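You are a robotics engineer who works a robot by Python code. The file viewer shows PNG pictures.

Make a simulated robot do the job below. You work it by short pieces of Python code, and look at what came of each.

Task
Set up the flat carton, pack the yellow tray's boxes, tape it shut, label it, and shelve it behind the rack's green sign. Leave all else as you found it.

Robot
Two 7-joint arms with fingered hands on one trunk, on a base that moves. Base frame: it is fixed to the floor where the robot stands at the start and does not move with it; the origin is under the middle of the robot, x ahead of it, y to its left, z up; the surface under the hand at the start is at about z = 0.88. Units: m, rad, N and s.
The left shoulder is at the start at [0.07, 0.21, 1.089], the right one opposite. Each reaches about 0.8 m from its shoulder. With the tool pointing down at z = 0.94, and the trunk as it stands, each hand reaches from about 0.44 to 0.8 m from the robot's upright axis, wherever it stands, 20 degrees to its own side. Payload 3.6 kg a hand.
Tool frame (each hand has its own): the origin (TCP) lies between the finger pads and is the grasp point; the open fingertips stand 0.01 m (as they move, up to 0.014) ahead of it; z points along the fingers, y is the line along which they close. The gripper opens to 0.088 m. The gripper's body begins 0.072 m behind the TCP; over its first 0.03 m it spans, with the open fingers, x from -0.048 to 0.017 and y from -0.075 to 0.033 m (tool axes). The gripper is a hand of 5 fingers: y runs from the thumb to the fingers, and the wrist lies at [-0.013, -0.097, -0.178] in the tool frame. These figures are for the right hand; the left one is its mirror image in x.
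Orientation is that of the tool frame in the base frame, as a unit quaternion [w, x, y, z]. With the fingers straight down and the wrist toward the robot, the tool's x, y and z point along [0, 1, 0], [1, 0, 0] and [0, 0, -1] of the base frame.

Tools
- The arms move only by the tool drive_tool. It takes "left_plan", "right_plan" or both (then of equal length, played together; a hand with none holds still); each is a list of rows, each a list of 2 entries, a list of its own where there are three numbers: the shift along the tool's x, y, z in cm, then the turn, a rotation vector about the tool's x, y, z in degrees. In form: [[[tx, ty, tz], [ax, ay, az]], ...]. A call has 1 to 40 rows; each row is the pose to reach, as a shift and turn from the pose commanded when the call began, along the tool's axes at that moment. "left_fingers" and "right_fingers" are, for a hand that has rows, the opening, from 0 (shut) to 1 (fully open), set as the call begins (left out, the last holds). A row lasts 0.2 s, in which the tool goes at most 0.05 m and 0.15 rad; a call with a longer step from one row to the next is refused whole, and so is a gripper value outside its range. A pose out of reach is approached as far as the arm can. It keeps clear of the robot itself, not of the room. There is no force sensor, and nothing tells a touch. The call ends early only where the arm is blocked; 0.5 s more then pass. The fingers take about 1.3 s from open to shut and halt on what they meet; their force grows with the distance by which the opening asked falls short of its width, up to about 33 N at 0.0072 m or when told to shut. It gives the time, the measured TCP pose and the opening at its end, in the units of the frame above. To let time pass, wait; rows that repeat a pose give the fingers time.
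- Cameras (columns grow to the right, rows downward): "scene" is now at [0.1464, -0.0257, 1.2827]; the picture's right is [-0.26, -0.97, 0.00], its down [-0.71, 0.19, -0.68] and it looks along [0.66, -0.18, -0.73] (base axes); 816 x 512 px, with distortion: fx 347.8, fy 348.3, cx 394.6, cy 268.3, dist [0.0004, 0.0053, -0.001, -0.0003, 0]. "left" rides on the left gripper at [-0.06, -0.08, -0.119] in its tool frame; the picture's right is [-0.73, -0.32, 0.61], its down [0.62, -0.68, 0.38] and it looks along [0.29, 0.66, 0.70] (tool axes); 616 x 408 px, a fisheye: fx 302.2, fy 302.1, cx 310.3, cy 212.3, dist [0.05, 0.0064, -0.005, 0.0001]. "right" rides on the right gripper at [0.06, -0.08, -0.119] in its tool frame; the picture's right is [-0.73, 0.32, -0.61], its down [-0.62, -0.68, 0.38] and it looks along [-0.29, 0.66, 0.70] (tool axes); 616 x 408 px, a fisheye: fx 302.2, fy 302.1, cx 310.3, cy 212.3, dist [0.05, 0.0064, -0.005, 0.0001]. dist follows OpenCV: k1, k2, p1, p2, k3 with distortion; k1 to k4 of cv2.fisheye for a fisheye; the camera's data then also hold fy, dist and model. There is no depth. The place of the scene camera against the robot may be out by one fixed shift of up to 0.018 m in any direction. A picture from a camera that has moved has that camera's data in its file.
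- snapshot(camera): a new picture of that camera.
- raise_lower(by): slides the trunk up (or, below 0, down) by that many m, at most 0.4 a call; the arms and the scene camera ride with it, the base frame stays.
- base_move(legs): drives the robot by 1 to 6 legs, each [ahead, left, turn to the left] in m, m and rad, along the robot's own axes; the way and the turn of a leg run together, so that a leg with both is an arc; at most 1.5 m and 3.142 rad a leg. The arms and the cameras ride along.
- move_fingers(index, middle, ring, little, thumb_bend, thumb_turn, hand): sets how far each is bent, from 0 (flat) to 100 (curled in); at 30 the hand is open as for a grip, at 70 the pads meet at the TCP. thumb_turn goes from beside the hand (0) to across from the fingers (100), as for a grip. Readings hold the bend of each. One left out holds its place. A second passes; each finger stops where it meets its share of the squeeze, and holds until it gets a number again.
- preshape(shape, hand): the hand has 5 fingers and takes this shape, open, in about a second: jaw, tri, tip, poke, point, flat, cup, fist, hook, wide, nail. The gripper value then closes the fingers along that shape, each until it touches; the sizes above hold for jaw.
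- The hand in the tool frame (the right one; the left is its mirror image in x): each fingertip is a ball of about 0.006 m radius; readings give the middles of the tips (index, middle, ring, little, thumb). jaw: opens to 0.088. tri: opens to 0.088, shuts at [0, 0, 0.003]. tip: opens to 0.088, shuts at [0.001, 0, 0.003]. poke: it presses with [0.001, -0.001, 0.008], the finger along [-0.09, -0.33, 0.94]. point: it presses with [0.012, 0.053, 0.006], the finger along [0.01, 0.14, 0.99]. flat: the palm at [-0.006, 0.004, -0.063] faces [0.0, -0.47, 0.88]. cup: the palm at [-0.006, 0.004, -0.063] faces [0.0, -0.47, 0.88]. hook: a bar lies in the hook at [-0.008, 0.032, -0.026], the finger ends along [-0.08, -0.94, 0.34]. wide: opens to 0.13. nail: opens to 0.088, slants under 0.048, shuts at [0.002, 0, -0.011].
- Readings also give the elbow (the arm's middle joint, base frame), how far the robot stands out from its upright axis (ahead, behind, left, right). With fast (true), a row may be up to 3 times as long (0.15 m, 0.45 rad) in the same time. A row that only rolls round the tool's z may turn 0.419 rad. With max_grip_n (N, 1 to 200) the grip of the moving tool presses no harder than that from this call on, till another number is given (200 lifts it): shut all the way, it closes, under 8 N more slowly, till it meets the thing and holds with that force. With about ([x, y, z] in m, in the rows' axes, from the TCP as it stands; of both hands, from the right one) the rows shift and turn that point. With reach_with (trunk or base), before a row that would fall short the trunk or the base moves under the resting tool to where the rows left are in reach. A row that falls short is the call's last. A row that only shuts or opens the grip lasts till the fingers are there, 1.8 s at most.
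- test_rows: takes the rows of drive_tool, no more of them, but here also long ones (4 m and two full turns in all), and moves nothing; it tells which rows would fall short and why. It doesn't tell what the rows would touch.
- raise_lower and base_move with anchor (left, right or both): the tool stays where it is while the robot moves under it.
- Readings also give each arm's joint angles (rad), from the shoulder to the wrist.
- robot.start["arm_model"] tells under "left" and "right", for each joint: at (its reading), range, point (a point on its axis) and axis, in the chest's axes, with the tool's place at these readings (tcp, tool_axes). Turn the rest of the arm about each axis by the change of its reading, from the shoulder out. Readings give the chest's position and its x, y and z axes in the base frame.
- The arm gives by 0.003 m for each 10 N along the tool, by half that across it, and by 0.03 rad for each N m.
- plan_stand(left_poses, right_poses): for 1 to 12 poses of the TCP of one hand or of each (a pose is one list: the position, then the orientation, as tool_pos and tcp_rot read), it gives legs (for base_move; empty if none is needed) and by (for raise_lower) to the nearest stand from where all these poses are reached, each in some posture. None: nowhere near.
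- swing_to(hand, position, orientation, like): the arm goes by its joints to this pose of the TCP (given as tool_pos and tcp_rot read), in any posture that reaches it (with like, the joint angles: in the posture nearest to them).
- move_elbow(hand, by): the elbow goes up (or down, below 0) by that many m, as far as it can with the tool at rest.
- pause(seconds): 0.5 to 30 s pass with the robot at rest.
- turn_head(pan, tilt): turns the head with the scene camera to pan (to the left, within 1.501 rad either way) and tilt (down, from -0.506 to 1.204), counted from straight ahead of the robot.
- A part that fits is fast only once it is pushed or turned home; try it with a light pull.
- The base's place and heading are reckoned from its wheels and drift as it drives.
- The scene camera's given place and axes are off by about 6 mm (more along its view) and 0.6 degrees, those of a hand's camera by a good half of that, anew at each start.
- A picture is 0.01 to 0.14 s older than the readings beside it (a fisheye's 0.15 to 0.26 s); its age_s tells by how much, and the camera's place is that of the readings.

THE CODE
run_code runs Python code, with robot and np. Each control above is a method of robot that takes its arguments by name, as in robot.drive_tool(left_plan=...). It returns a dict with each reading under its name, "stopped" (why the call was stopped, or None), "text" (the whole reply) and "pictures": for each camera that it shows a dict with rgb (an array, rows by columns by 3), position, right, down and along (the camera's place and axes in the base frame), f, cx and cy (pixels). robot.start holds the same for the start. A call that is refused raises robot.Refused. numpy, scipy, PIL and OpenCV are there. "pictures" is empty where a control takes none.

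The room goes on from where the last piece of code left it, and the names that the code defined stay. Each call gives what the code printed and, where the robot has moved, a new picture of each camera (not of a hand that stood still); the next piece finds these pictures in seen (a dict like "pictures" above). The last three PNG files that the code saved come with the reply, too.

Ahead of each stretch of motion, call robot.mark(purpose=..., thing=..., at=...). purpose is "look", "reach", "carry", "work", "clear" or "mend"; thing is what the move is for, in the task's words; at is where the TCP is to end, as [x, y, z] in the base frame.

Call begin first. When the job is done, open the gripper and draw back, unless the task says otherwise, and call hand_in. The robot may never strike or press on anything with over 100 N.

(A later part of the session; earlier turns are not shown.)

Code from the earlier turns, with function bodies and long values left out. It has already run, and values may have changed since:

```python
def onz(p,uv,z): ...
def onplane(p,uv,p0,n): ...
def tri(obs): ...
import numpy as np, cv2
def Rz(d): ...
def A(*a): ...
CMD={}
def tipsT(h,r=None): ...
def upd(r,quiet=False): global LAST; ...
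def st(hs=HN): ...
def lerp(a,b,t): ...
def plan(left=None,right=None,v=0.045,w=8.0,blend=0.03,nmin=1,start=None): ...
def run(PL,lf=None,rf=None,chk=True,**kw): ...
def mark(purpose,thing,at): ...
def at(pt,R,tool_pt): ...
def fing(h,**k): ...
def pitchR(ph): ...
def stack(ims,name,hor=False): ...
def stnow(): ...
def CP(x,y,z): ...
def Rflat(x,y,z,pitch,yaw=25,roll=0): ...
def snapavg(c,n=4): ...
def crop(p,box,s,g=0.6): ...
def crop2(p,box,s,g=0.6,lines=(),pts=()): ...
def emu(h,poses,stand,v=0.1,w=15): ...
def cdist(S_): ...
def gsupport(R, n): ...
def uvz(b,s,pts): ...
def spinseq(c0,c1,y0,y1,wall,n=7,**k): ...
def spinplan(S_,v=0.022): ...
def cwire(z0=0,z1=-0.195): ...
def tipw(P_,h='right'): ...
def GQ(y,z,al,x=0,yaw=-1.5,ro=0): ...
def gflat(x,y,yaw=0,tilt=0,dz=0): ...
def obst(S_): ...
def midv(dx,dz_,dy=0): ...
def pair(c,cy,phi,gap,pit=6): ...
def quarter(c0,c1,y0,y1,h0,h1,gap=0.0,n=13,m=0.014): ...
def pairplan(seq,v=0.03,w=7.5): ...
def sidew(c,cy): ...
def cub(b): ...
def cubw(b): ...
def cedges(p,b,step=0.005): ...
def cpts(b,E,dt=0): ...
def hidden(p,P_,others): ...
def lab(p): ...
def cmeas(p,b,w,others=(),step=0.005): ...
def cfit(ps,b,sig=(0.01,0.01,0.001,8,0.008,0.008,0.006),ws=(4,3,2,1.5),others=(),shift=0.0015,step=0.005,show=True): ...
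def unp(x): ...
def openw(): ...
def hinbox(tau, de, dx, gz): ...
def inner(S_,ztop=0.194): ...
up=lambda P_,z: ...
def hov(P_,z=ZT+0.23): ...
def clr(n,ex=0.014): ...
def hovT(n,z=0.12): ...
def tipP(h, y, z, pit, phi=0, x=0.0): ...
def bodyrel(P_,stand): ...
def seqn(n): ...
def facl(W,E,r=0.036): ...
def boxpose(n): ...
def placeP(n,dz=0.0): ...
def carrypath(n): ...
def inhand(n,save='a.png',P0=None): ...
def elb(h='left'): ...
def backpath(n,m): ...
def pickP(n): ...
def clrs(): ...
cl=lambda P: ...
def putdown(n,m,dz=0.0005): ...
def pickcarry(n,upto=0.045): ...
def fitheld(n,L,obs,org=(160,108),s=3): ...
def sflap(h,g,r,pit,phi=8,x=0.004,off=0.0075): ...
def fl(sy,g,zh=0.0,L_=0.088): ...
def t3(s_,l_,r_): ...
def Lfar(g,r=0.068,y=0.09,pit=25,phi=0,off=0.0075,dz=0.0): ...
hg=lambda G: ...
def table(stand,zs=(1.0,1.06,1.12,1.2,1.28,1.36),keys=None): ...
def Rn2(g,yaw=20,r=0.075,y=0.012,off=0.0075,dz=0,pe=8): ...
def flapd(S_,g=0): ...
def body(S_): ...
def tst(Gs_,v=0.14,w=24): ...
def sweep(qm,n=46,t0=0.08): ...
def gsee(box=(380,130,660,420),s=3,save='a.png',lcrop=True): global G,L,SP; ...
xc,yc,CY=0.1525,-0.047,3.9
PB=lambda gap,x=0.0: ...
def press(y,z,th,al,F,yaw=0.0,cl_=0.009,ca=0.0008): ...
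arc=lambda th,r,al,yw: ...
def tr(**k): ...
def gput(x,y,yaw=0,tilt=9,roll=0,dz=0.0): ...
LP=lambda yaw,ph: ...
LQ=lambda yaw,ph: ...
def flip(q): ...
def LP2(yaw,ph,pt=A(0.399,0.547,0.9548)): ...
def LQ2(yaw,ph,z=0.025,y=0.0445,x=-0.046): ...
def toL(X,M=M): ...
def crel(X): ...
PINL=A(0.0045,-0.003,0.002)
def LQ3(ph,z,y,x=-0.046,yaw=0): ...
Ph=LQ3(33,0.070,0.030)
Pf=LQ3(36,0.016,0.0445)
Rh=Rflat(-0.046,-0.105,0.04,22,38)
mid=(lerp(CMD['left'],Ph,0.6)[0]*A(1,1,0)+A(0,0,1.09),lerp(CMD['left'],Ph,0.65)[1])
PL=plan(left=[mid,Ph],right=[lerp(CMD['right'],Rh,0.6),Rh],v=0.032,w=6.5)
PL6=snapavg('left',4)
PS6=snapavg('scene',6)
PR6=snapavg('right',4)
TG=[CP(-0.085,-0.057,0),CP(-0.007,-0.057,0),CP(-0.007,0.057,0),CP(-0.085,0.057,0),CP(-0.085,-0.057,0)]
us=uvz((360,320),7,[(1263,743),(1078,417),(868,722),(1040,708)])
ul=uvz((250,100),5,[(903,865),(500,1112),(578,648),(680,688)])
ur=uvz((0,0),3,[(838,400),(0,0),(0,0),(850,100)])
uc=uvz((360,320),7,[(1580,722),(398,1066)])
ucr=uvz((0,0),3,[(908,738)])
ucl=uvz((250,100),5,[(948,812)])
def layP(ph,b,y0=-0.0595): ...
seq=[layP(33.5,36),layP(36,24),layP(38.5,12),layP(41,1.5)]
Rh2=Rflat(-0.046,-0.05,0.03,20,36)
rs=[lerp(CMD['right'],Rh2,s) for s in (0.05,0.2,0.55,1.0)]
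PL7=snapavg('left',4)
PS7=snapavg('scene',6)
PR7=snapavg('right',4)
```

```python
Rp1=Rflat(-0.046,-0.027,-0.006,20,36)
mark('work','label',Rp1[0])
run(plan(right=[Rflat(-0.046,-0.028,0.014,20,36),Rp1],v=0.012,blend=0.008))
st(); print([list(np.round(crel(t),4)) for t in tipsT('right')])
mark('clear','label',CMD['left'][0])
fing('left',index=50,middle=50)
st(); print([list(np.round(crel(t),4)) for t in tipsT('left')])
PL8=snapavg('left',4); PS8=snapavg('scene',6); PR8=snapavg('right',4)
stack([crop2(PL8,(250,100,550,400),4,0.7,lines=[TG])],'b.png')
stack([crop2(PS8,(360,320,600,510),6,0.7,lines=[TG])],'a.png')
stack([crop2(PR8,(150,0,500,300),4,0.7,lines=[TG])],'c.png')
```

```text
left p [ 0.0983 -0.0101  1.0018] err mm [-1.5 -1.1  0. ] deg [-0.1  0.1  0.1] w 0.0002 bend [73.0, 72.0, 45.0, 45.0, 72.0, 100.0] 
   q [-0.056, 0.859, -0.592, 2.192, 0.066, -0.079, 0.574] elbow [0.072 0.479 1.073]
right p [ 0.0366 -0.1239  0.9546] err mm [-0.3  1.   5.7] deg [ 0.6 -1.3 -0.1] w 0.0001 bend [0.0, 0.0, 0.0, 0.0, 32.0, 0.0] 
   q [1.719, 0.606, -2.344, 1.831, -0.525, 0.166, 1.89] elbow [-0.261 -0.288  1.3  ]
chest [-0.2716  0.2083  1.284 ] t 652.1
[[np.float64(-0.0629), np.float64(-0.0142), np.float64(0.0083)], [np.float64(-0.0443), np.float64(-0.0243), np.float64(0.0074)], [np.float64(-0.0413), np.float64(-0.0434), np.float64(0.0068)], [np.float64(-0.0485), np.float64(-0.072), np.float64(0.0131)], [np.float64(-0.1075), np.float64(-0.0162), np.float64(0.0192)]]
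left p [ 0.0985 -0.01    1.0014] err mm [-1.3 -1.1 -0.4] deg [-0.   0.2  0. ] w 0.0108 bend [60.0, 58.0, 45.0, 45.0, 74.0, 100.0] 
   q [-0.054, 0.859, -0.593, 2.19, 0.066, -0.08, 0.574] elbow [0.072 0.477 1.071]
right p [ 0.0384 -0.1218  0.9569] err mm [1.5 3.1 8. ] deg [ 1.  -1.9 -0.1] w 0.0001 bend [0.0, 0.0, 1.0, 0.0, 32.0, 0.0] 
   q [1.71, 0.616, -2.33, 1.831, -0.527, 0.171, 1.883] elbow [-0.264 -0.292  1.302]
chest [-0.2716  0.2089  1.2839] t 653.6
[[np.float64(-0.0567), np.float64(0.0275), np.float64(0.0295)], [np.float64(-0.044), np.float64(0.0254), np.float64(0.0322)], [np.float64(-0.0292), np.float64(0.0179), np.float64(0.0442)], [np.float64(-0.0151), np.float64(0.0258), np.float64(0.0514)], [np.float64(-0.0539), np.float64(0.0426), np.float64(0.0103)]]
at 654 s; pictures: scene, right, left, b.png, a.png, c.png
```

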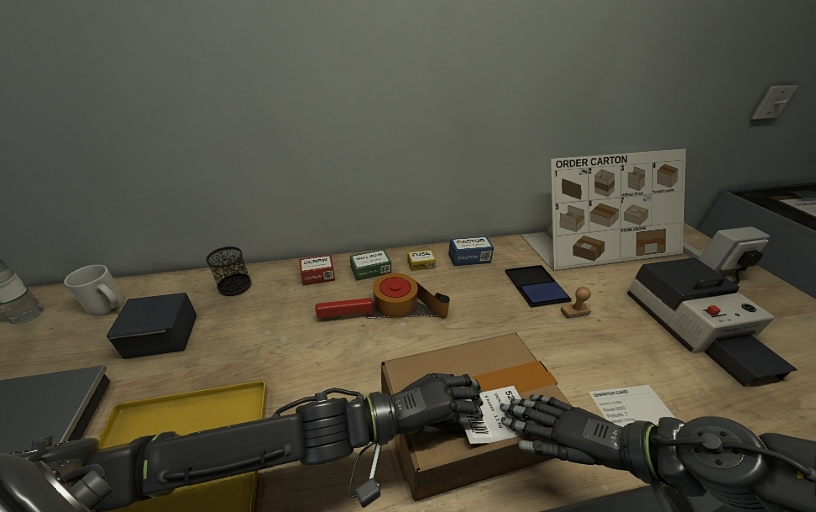

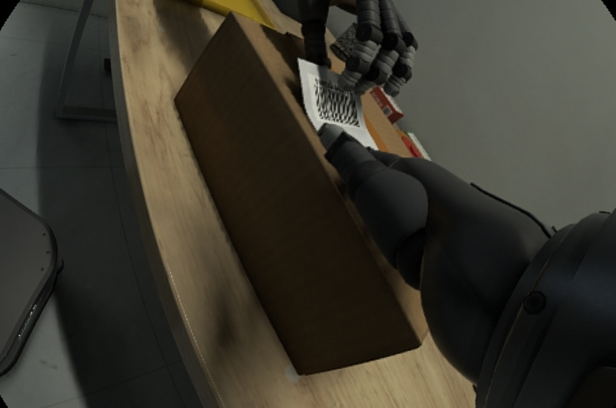

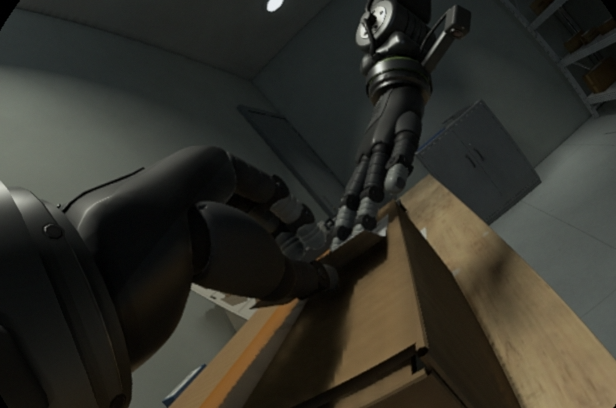

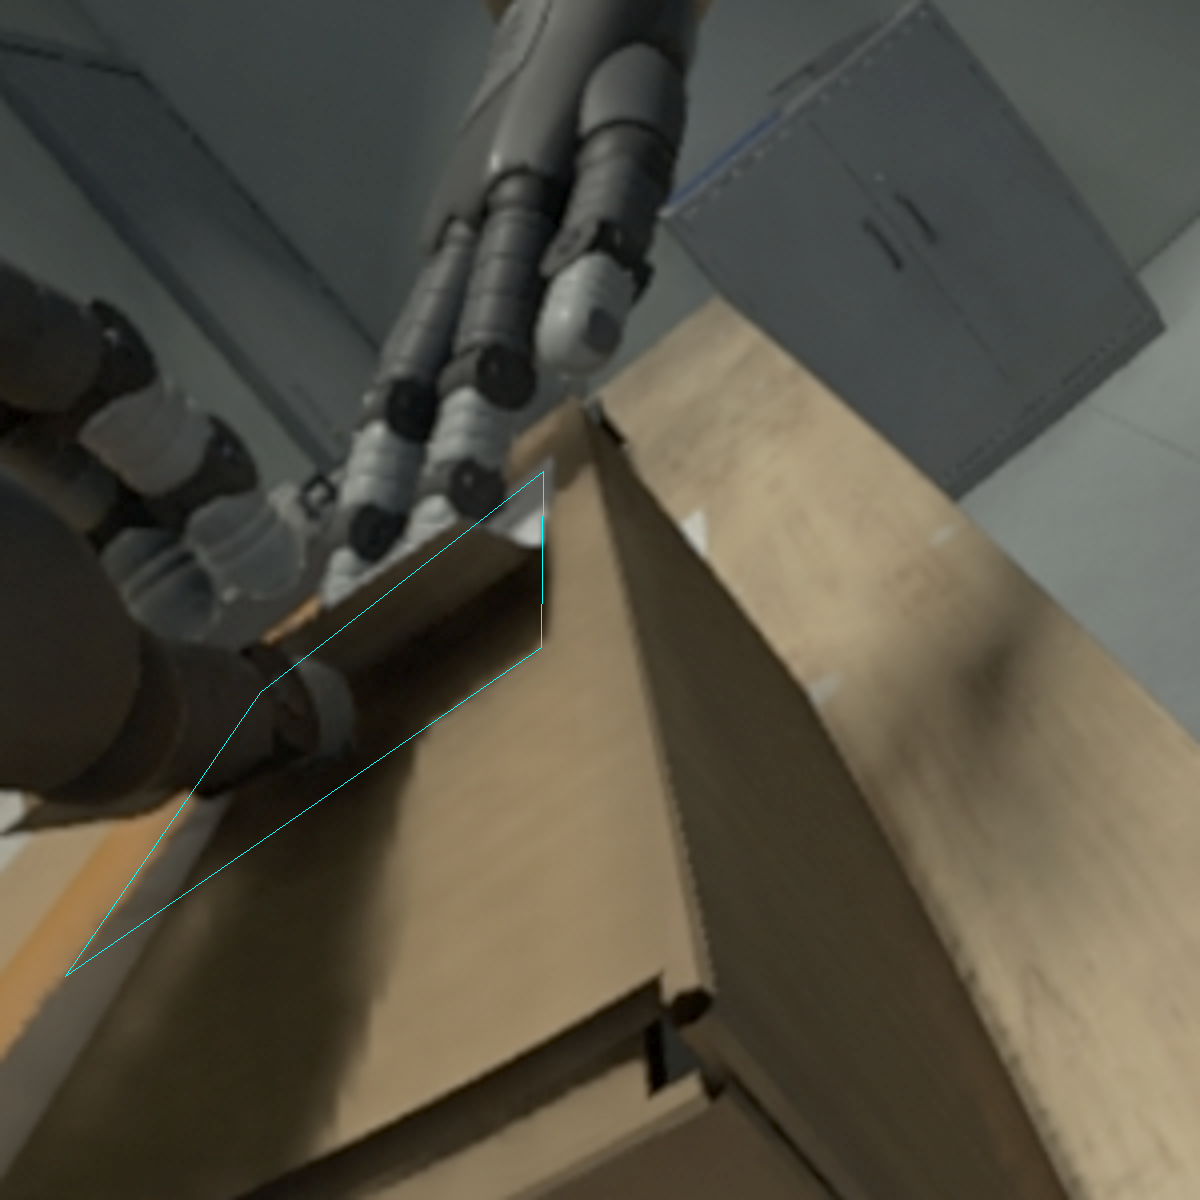

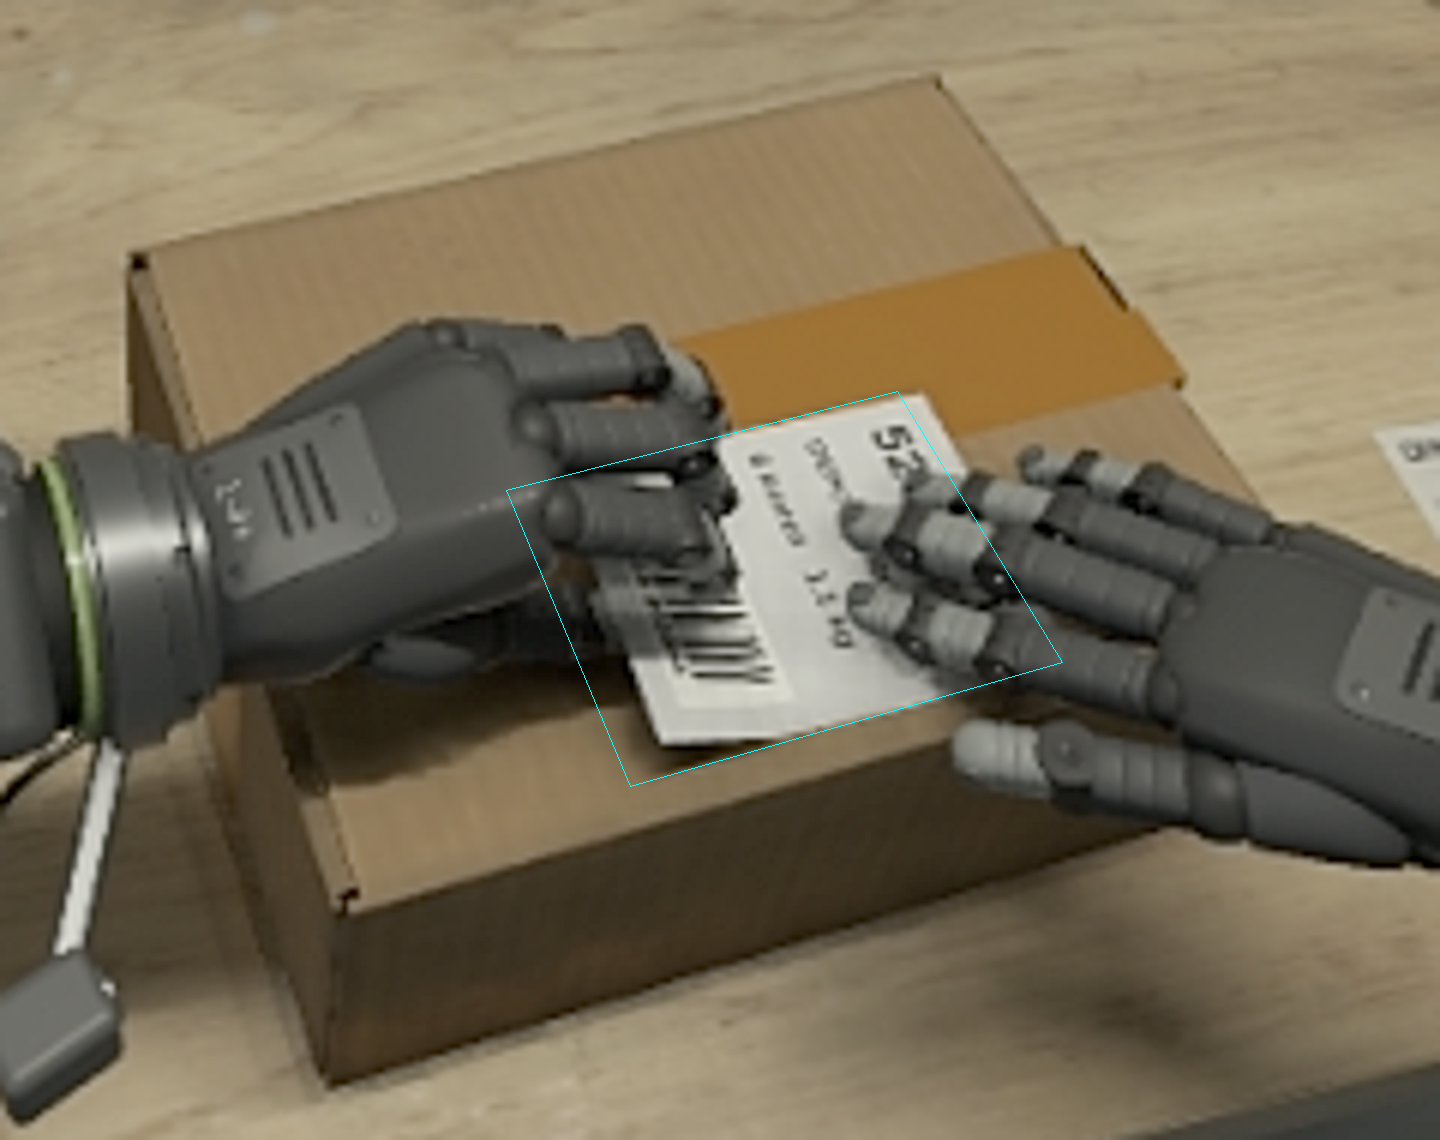

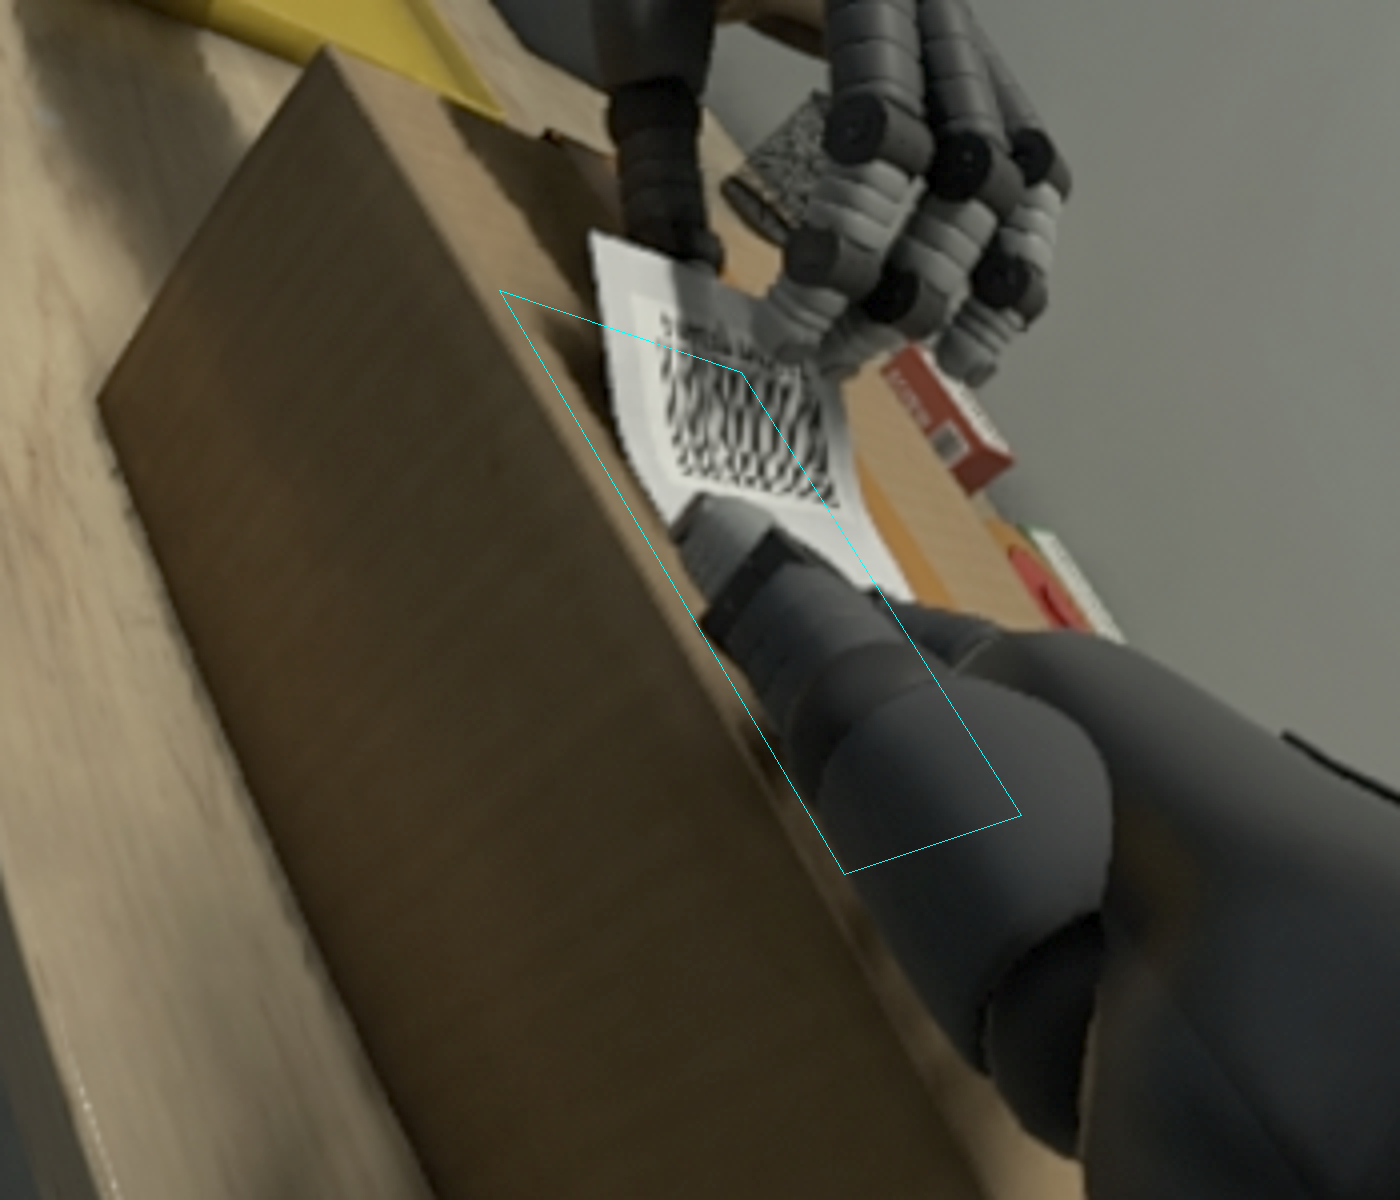

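```python
P0=CMD['left']
ey=Rz(CY)@A(0,1,0)
Lw=[(P0[0]+ey*0.04+A(0,0,0.001),P0[1]),(P0[0]+ey*0.13+A(0.0,0,0.03),Rz(12)@P0[1])]
mark('clear','label',Lw[-1][0])
run(plan(left=Lw,v=0.028,blend=0.012),max_grip_n=200)
PSa=snapavg('scene',4)
Rs=Rflat(-0.046,-0.004,-0.002,20,36)
mark('work','label',Rflat(-0.046,0.046,-0.002,20,36)[0])
run(plan(right=[Rflat(-0.046,-0.025,-0.002,20,36),Rs],v=0.01,blend=0.003))
st(); print([list(np.round(crel(t),4)) for t in tipsT('right')])
PS9=snapavg('scene',4)
stack([crop2(PSa,(360,320,600,510),4,0.7,lines=[TG]),crop2(PS9,(360,320,600,510),4,0.7,lines=[TG])],'a.png',True)
```

```text
left p [0.0908 0.1201 1.0311] err mm [-0.2 -0.6 -0.7] deg [ 0.3  0.1 -0.2] w 0.0211 bend [51.0, 50.0, 45.0, 45.0, 73.0, 100.0] 
   q [-0.904, 0.801, 0.101, 2.498, 0.019, 0.028, 0.531] elbow [-0.047  0.588  1.128]
right p [ 0.0355 -0.1045  0.9595] err mm [ 0.2 -2.5  6.6] deg [ 1.  -1.9 -1.1] w 0.0808 bend [0.0, 3.0, 0.0, 0.0, 32.0, 0.0] 
   q [1.758, 0.571, -2.382, 1.899, -0.51, 0.077, 1.927] elbow [-0.255 -0.284  1.311]
chest [-0.2718  0.2068  1.2826] t 657.4
[[np.float64(-0.064), np.float64(0.0032), np.float64(0.0137)], [np.float64(-0.0448), np.float64(-0.0141), np.float64(0.0063)], [np.float64(-0.0428), np.float64(-0.0267), np.float64(0.0095)], [np.float64(-0.0488), np.float64(-0.0541), np.float64(0.0188)], [np.float64(-0.107), np.float64(0.0027), np.float64(0.0246)]]
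at 657 s; pictures: scene, right, left, a.png
```

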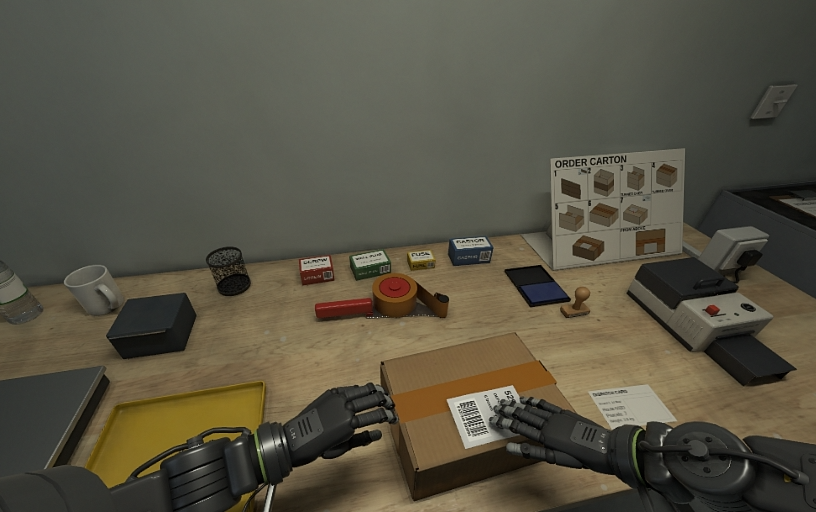

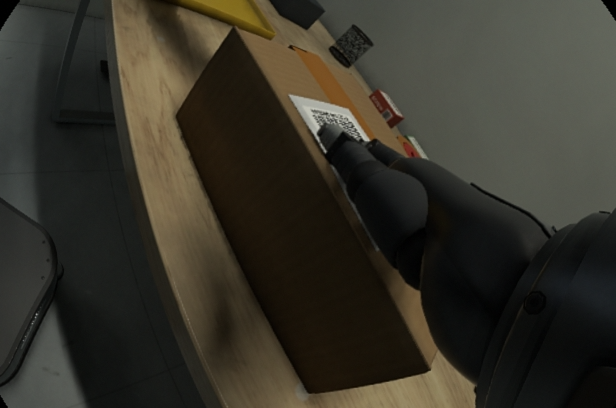

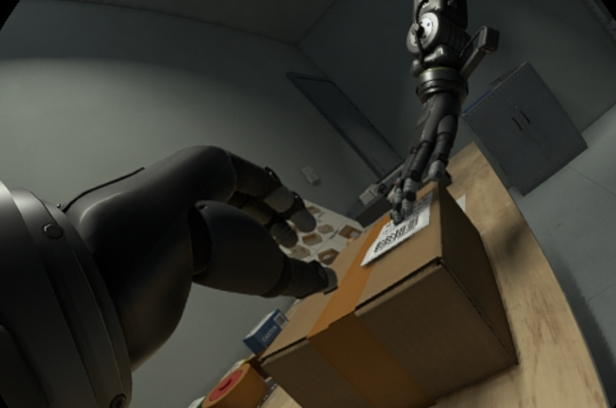

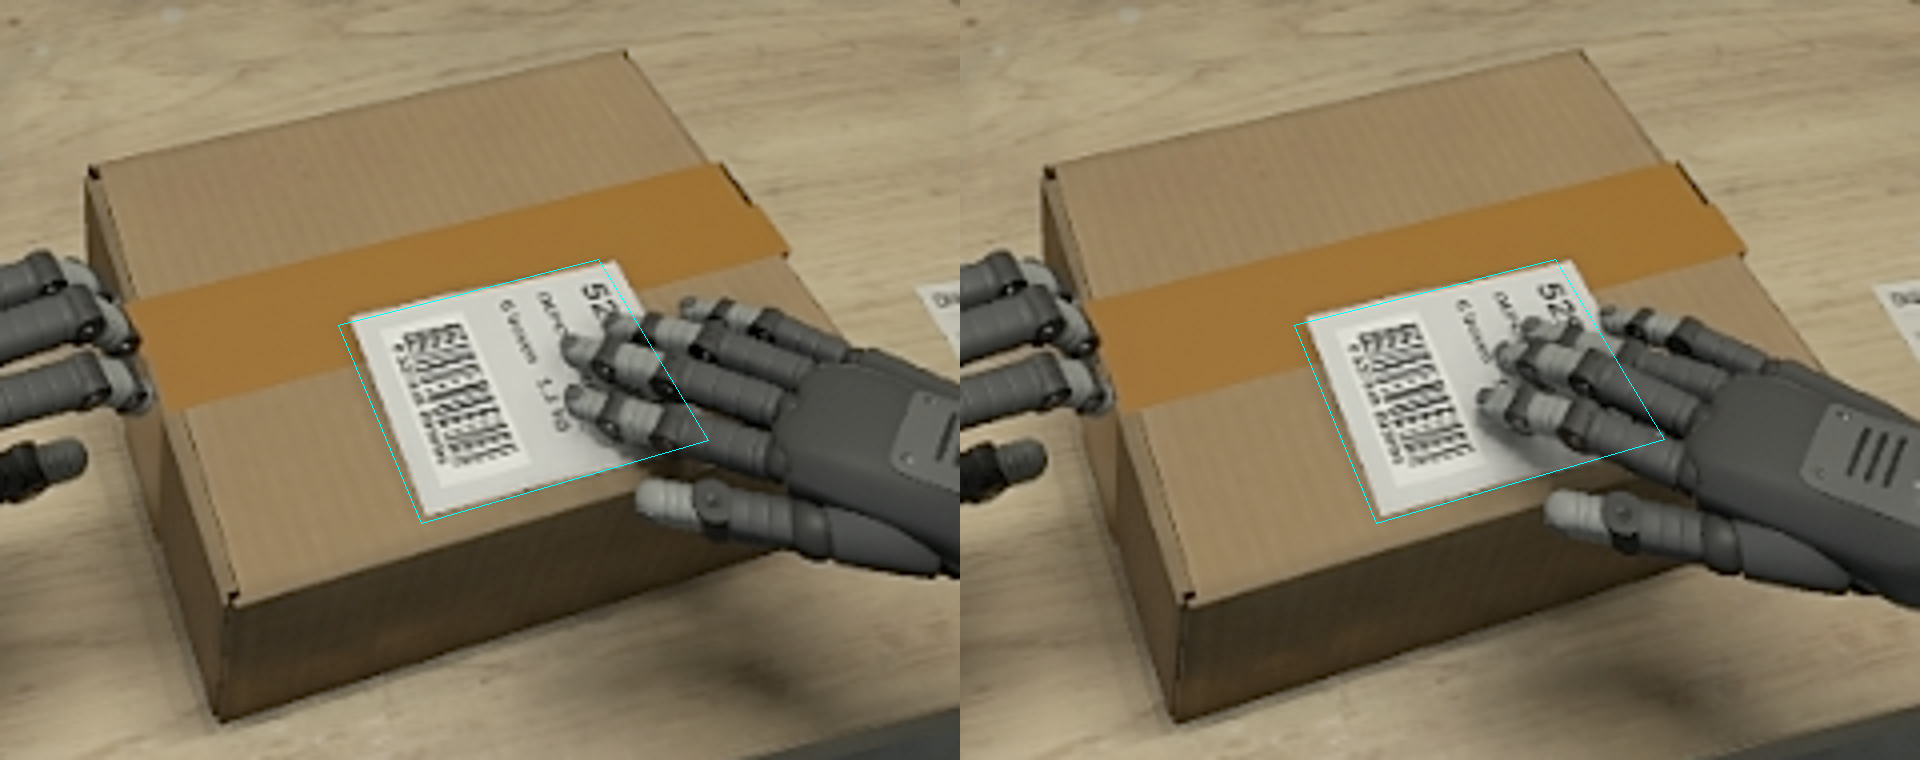

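```python
Rf=lambda y,z,x=-0.046: Rflat(x,y,z,20,36)
mark('work','label',Rf(0.040,-0.006)[0])
seq=[Rf(-0.012,0.010),Rf(0.018,0.013),Rf(0.019,-0.006)]
run(plan(right=seq,v=0.016,blend=0.004))
print([list(np.round(crel(t),4)) for t in tipsT('right')])
seq=[Rf(0.020,0.010),Rf(0.039,0.011),Rf(0.040,-0.006)]
run(plan(right=seq,v=0.016,blend=0.004))
print([list(np.round(crel(t),4)) for t in tipsT('right')])
st()
PS9=snapavg('scene',4); PL9=snapavg('left',6)
stack([crop2(PS9,(360,320,600,510),6,0.7,lines=[TG])],'a.png')
stack([crop(PL9,(330,150,480,300),8,0.7)],'b.png')
```

```text
[[np.float64(-0.0639), np.float64(0.0307), np.float64(0.0086)], [np.float64(-0.05), np.float64(0.0238), np.float64(0.0067)], [np.float64(-0.0414), np.float64(-0.0002), np.float64(0.0067)], [np.float64(-0.0484), np.float64(-0.027), np.float64(0.0143)], [np.float64(-0.1074), np.float64(0.0288), np.float64(0.0203)]]
[[np.float64(-0.0621), np.float64(0.0519), np.float64(0.0072)], [np.float64(-0.0413), np.float64(0.0385), np.float64(0.0057)], [np.float64(-0.0402), np.float64(0.021), np.float64(0.0061)], [np.float64(-0.0468), np.float64(-0.0058), np.float64(0.0131)], [np.float64(-0.1056), np.float64(0.0503), np.float64(0.0192)]]
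left p [0.0908 0.1194 1.0311] err mm [-0.2 -1.4 -0.7] deg [ 0.3  0.1 -0.3] w 0.0211 bend [51.0, 50.0, 45.0, 45.0, 73.0, 100.0] 
   q [-0.899, 0.803, 0.098, 2.496, 0.019, 0.026, 0.531] elbow [-0.046  0.585  1.13 ]
right p [ 0.0338 -0.0574  0.9546] err mm [1.5 0.7 5.7] deg [ 0.6 -1.3 -0.4] w 0.0004 bend [0.0, 0.0, 0.0, 0.0, 32.0, 0.0] 
   q [1.792, 0.442, -2.443, 1.983, -0.452, -0.077, 1.953] elbow [-0.219 -0.268  1.329]
chest [-0.2728  0.2071  1.2828] t 660.8
at 661 s; pictures: scene, right, a.png, b.png
```

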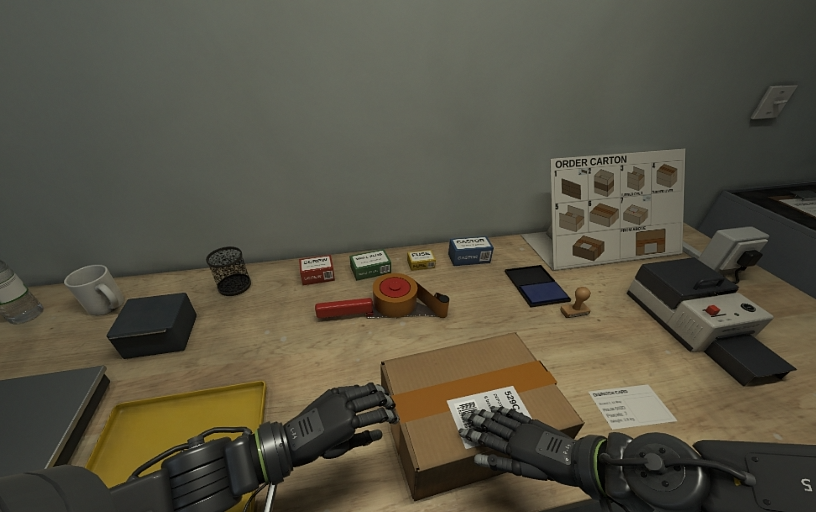

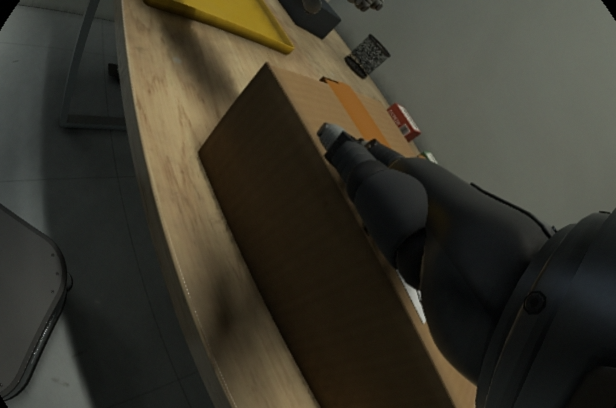

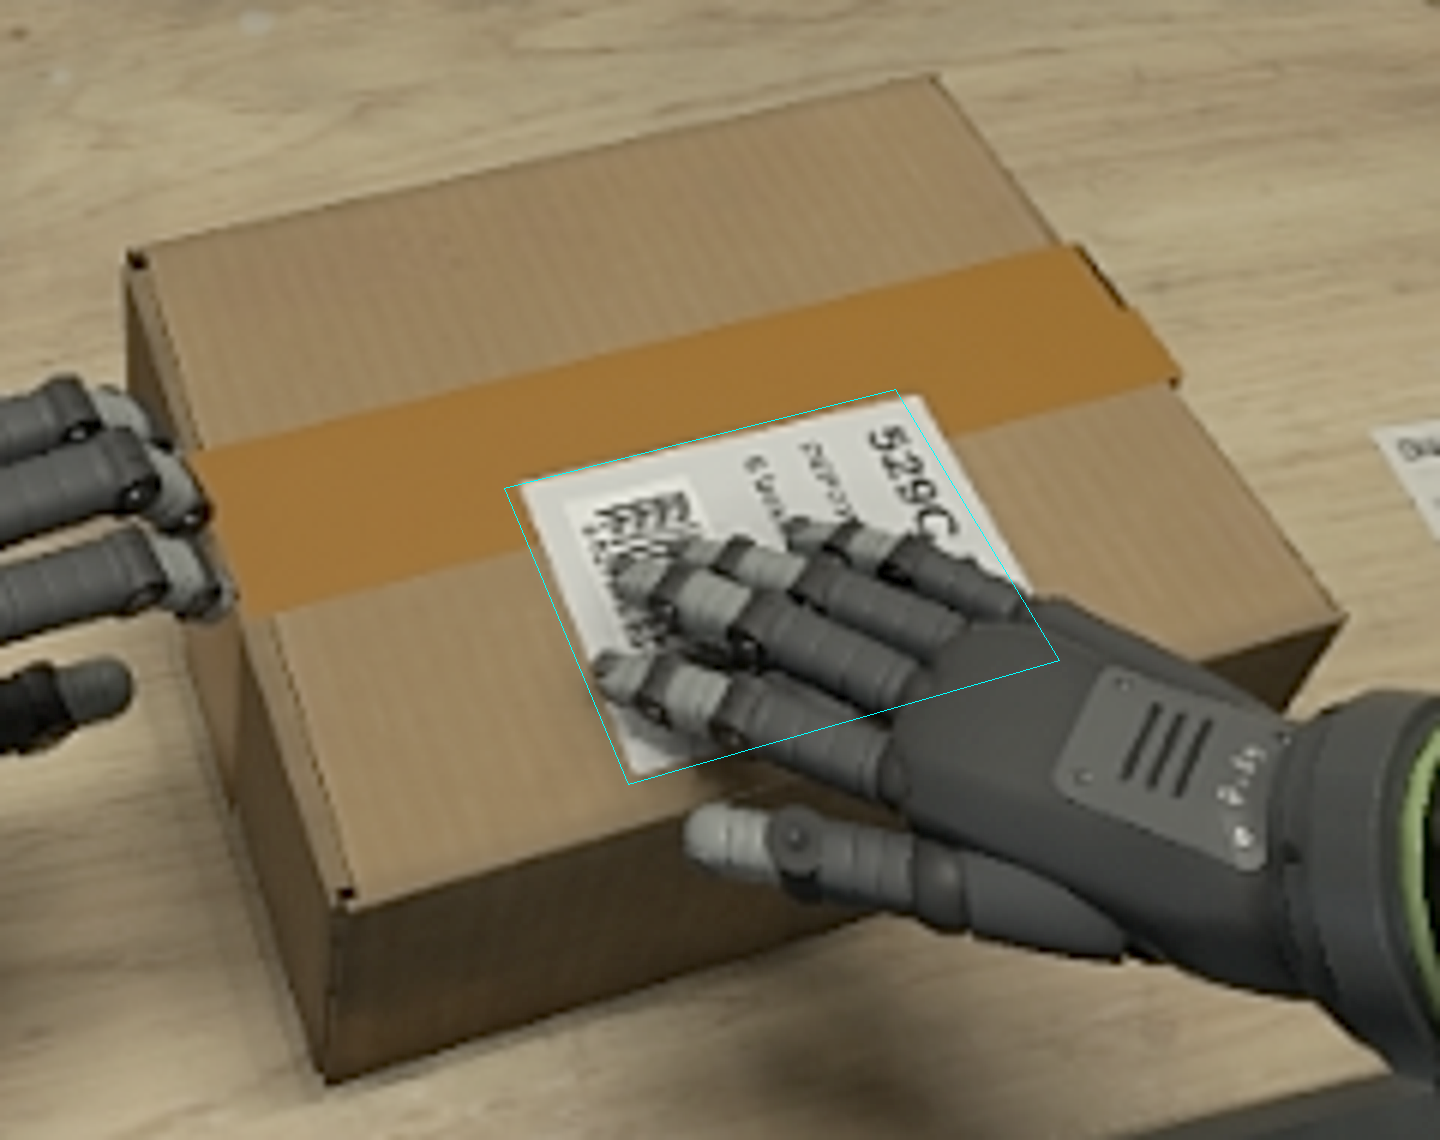

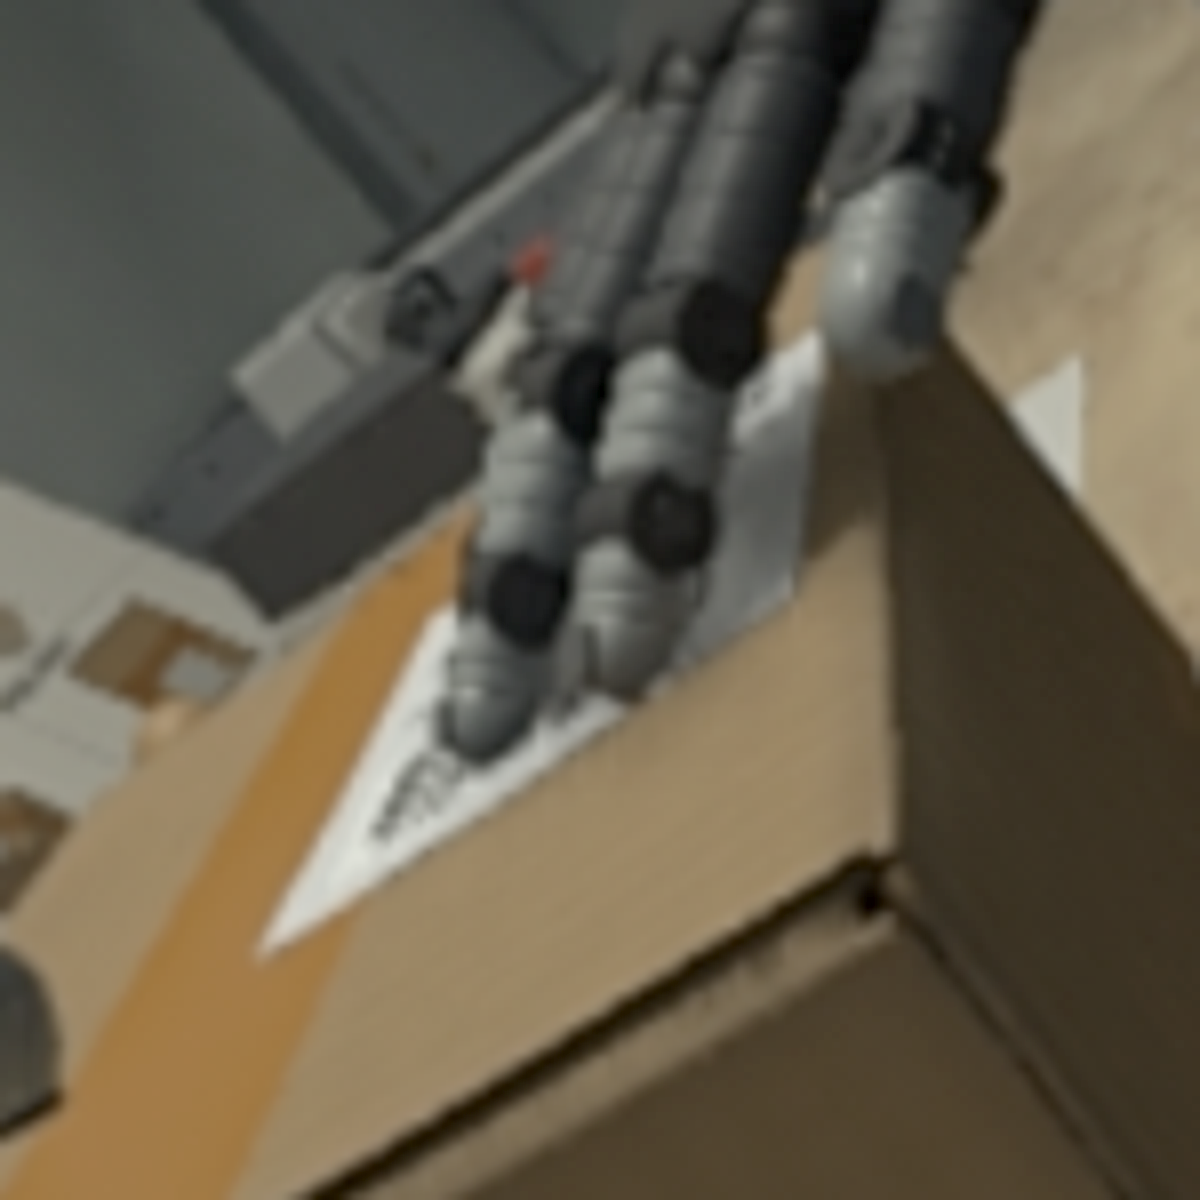

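```python
Rn=Rflat(-0.04,-0.17,0.05,25,30)
mark('clear','label',Rn[0])
run(plan(right=[Rf(0.03,0.03),Rn],v=0.04,blend=0.015))
PS10=snapavg('scene',6); PL10=snapavg('left',6)
stack([crop2(PS10,(360,320,600,510),4,0.7),crop(PL10,(330,160,480,279),6.4,0.7)],'a.png',True)
mark('look','rack',Rn[0])
upd(robot.turn_head(pan=-1.5,tilt=0.25))
PK1=snapavg('scene',8)
stack([crop(PK1,(0,0,816,512),2.4,0.6)],'b.png')
```

```text
Traceback (most recent call last):
  File "code378", line 5, in <module>
    stack([crop2(PS10,(360,320,600,510),4,0.7),crop(PL10,(330,160,480,279),6.4,0.7)],'a.png',True)
                                               ~~~~^^^^^^^^^^^^^^^^^^^^^^^^^^^^^^^^
  File "code163", line 4, in crop
    im=Image.fromarray(p['rgb'][y0:y1,x0:x1]).resize(((x1-x0)*s,(y1-y0)*s),Image.BICUBIC)
TypeError: 'float' object cannot be interpreted as an integer
at 663 s; pictures: scene, right
```

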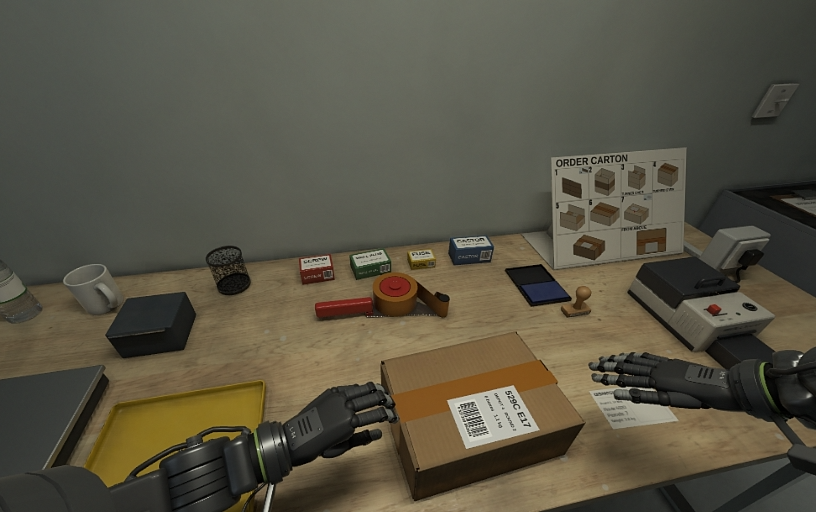

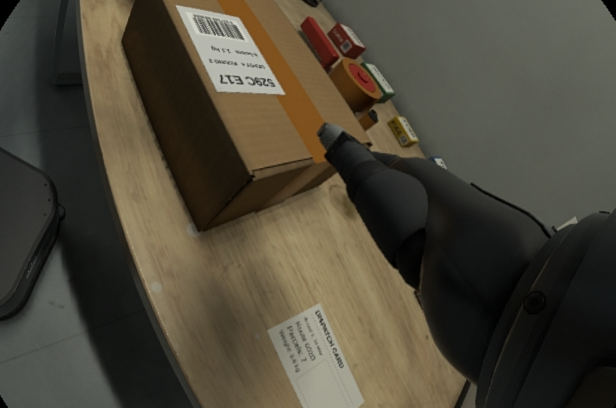

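```python
stack([crop2(PS10,(360,320,600,510),4,0.7),crop(PL10,(330,160,480,286),6,0.7)],'a.png',True)
mark('look','rack',Rn[0])
upd(robot.turn_head(pan=-1.5,tilt=0.25))
PK1=snapavg('scene',8)
stack([crop(PK1,(0,0,816,512),2,0.6)],'b.png')
```

```text
at 665 s; pictures: scene, a.png, b.png
```

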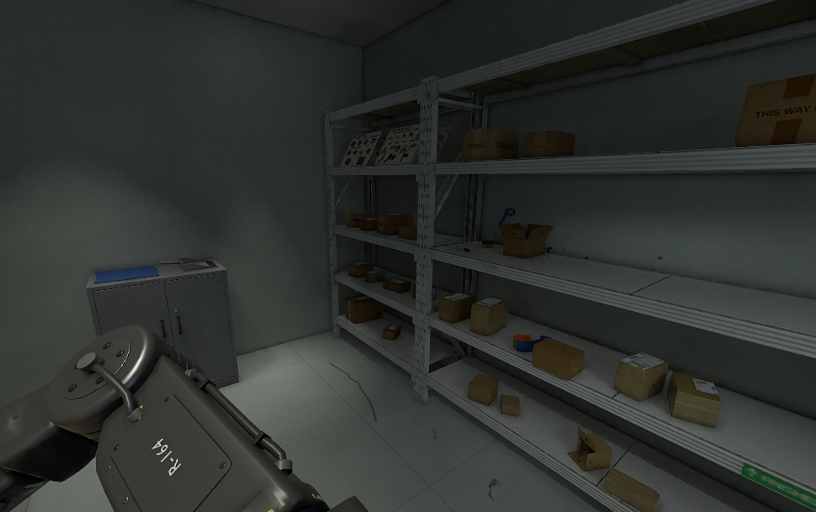

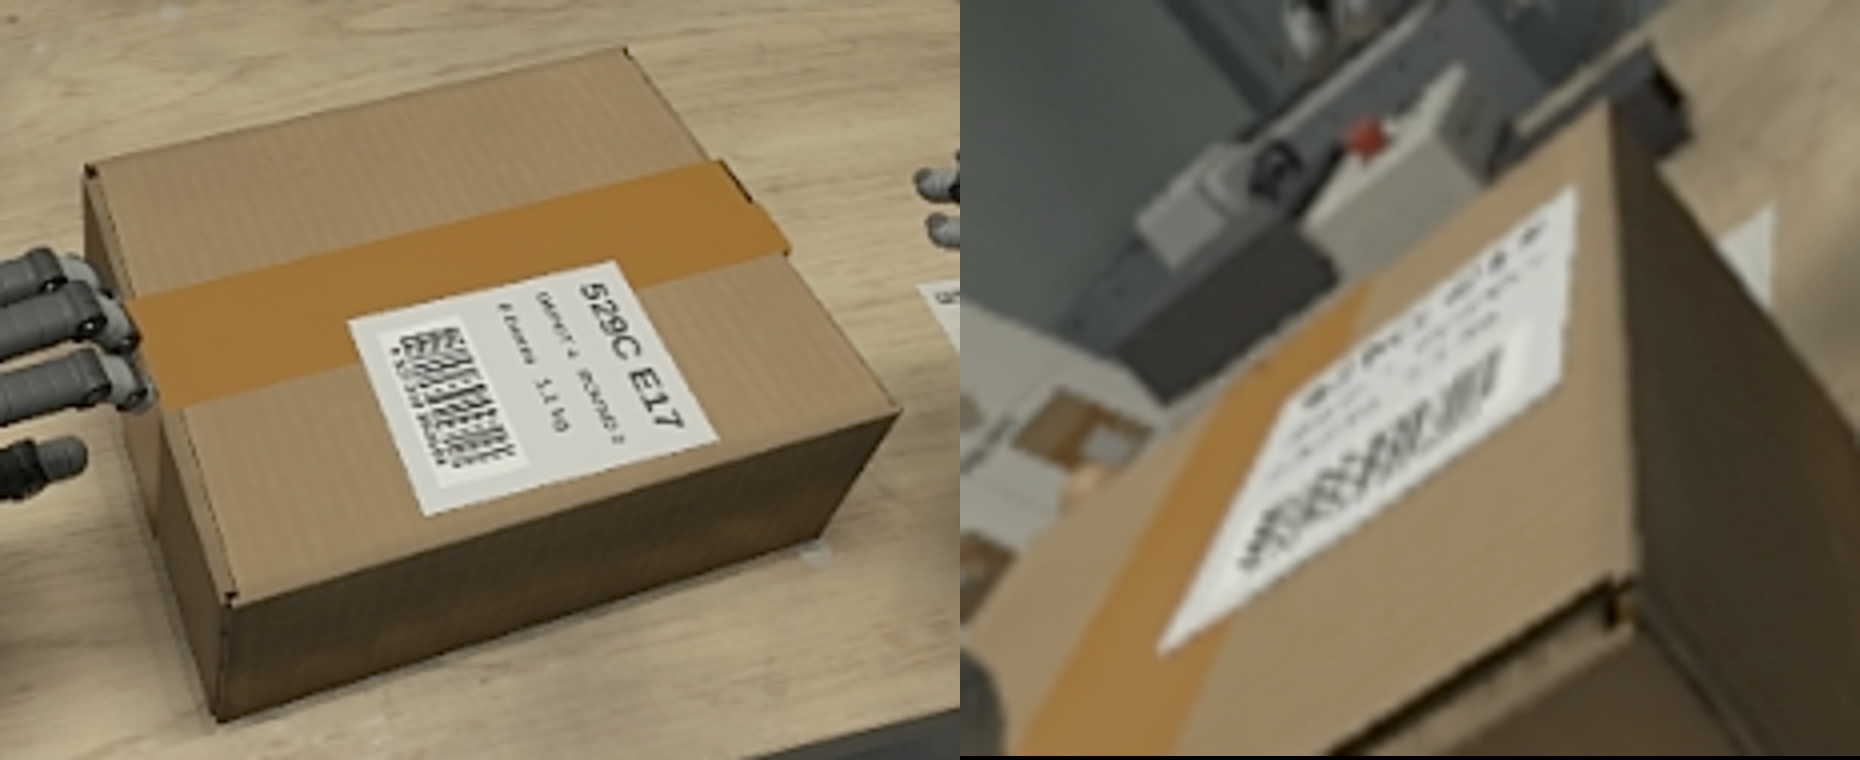

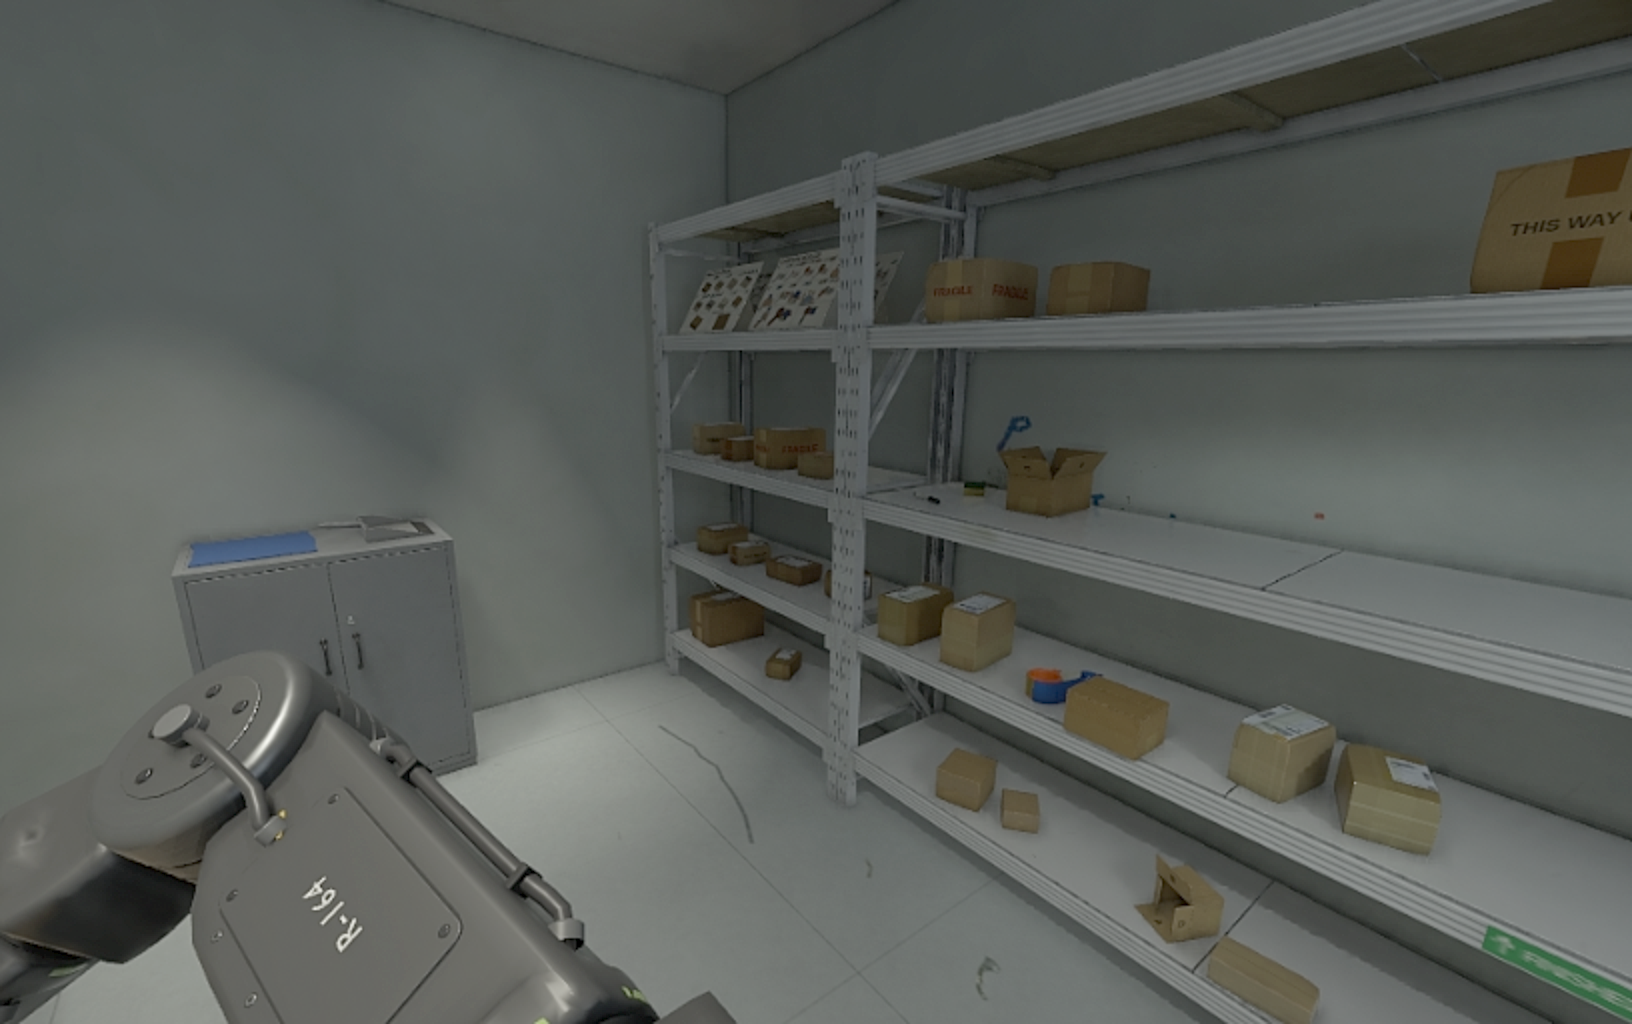

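```python
print(PK1['position'])
f1=onz(PK1,(843/2,806/2),0.0)[0]; f2=onz(PK1,(672/2,673/2),0.0)[0]
print(f1,f2)
stack([crop(PK1,(616,400,816,512),9,0.7)],'a.png')
stack([crop(PK1,(310,220,500,420),8,0.7)],'b.png')
import inspect
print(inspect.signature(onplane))
```

```text
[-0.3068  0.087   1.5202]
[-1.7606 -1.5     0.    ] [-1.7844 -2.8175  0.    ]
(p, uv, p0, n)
at 665 s; pictures: a.png, b.png
```

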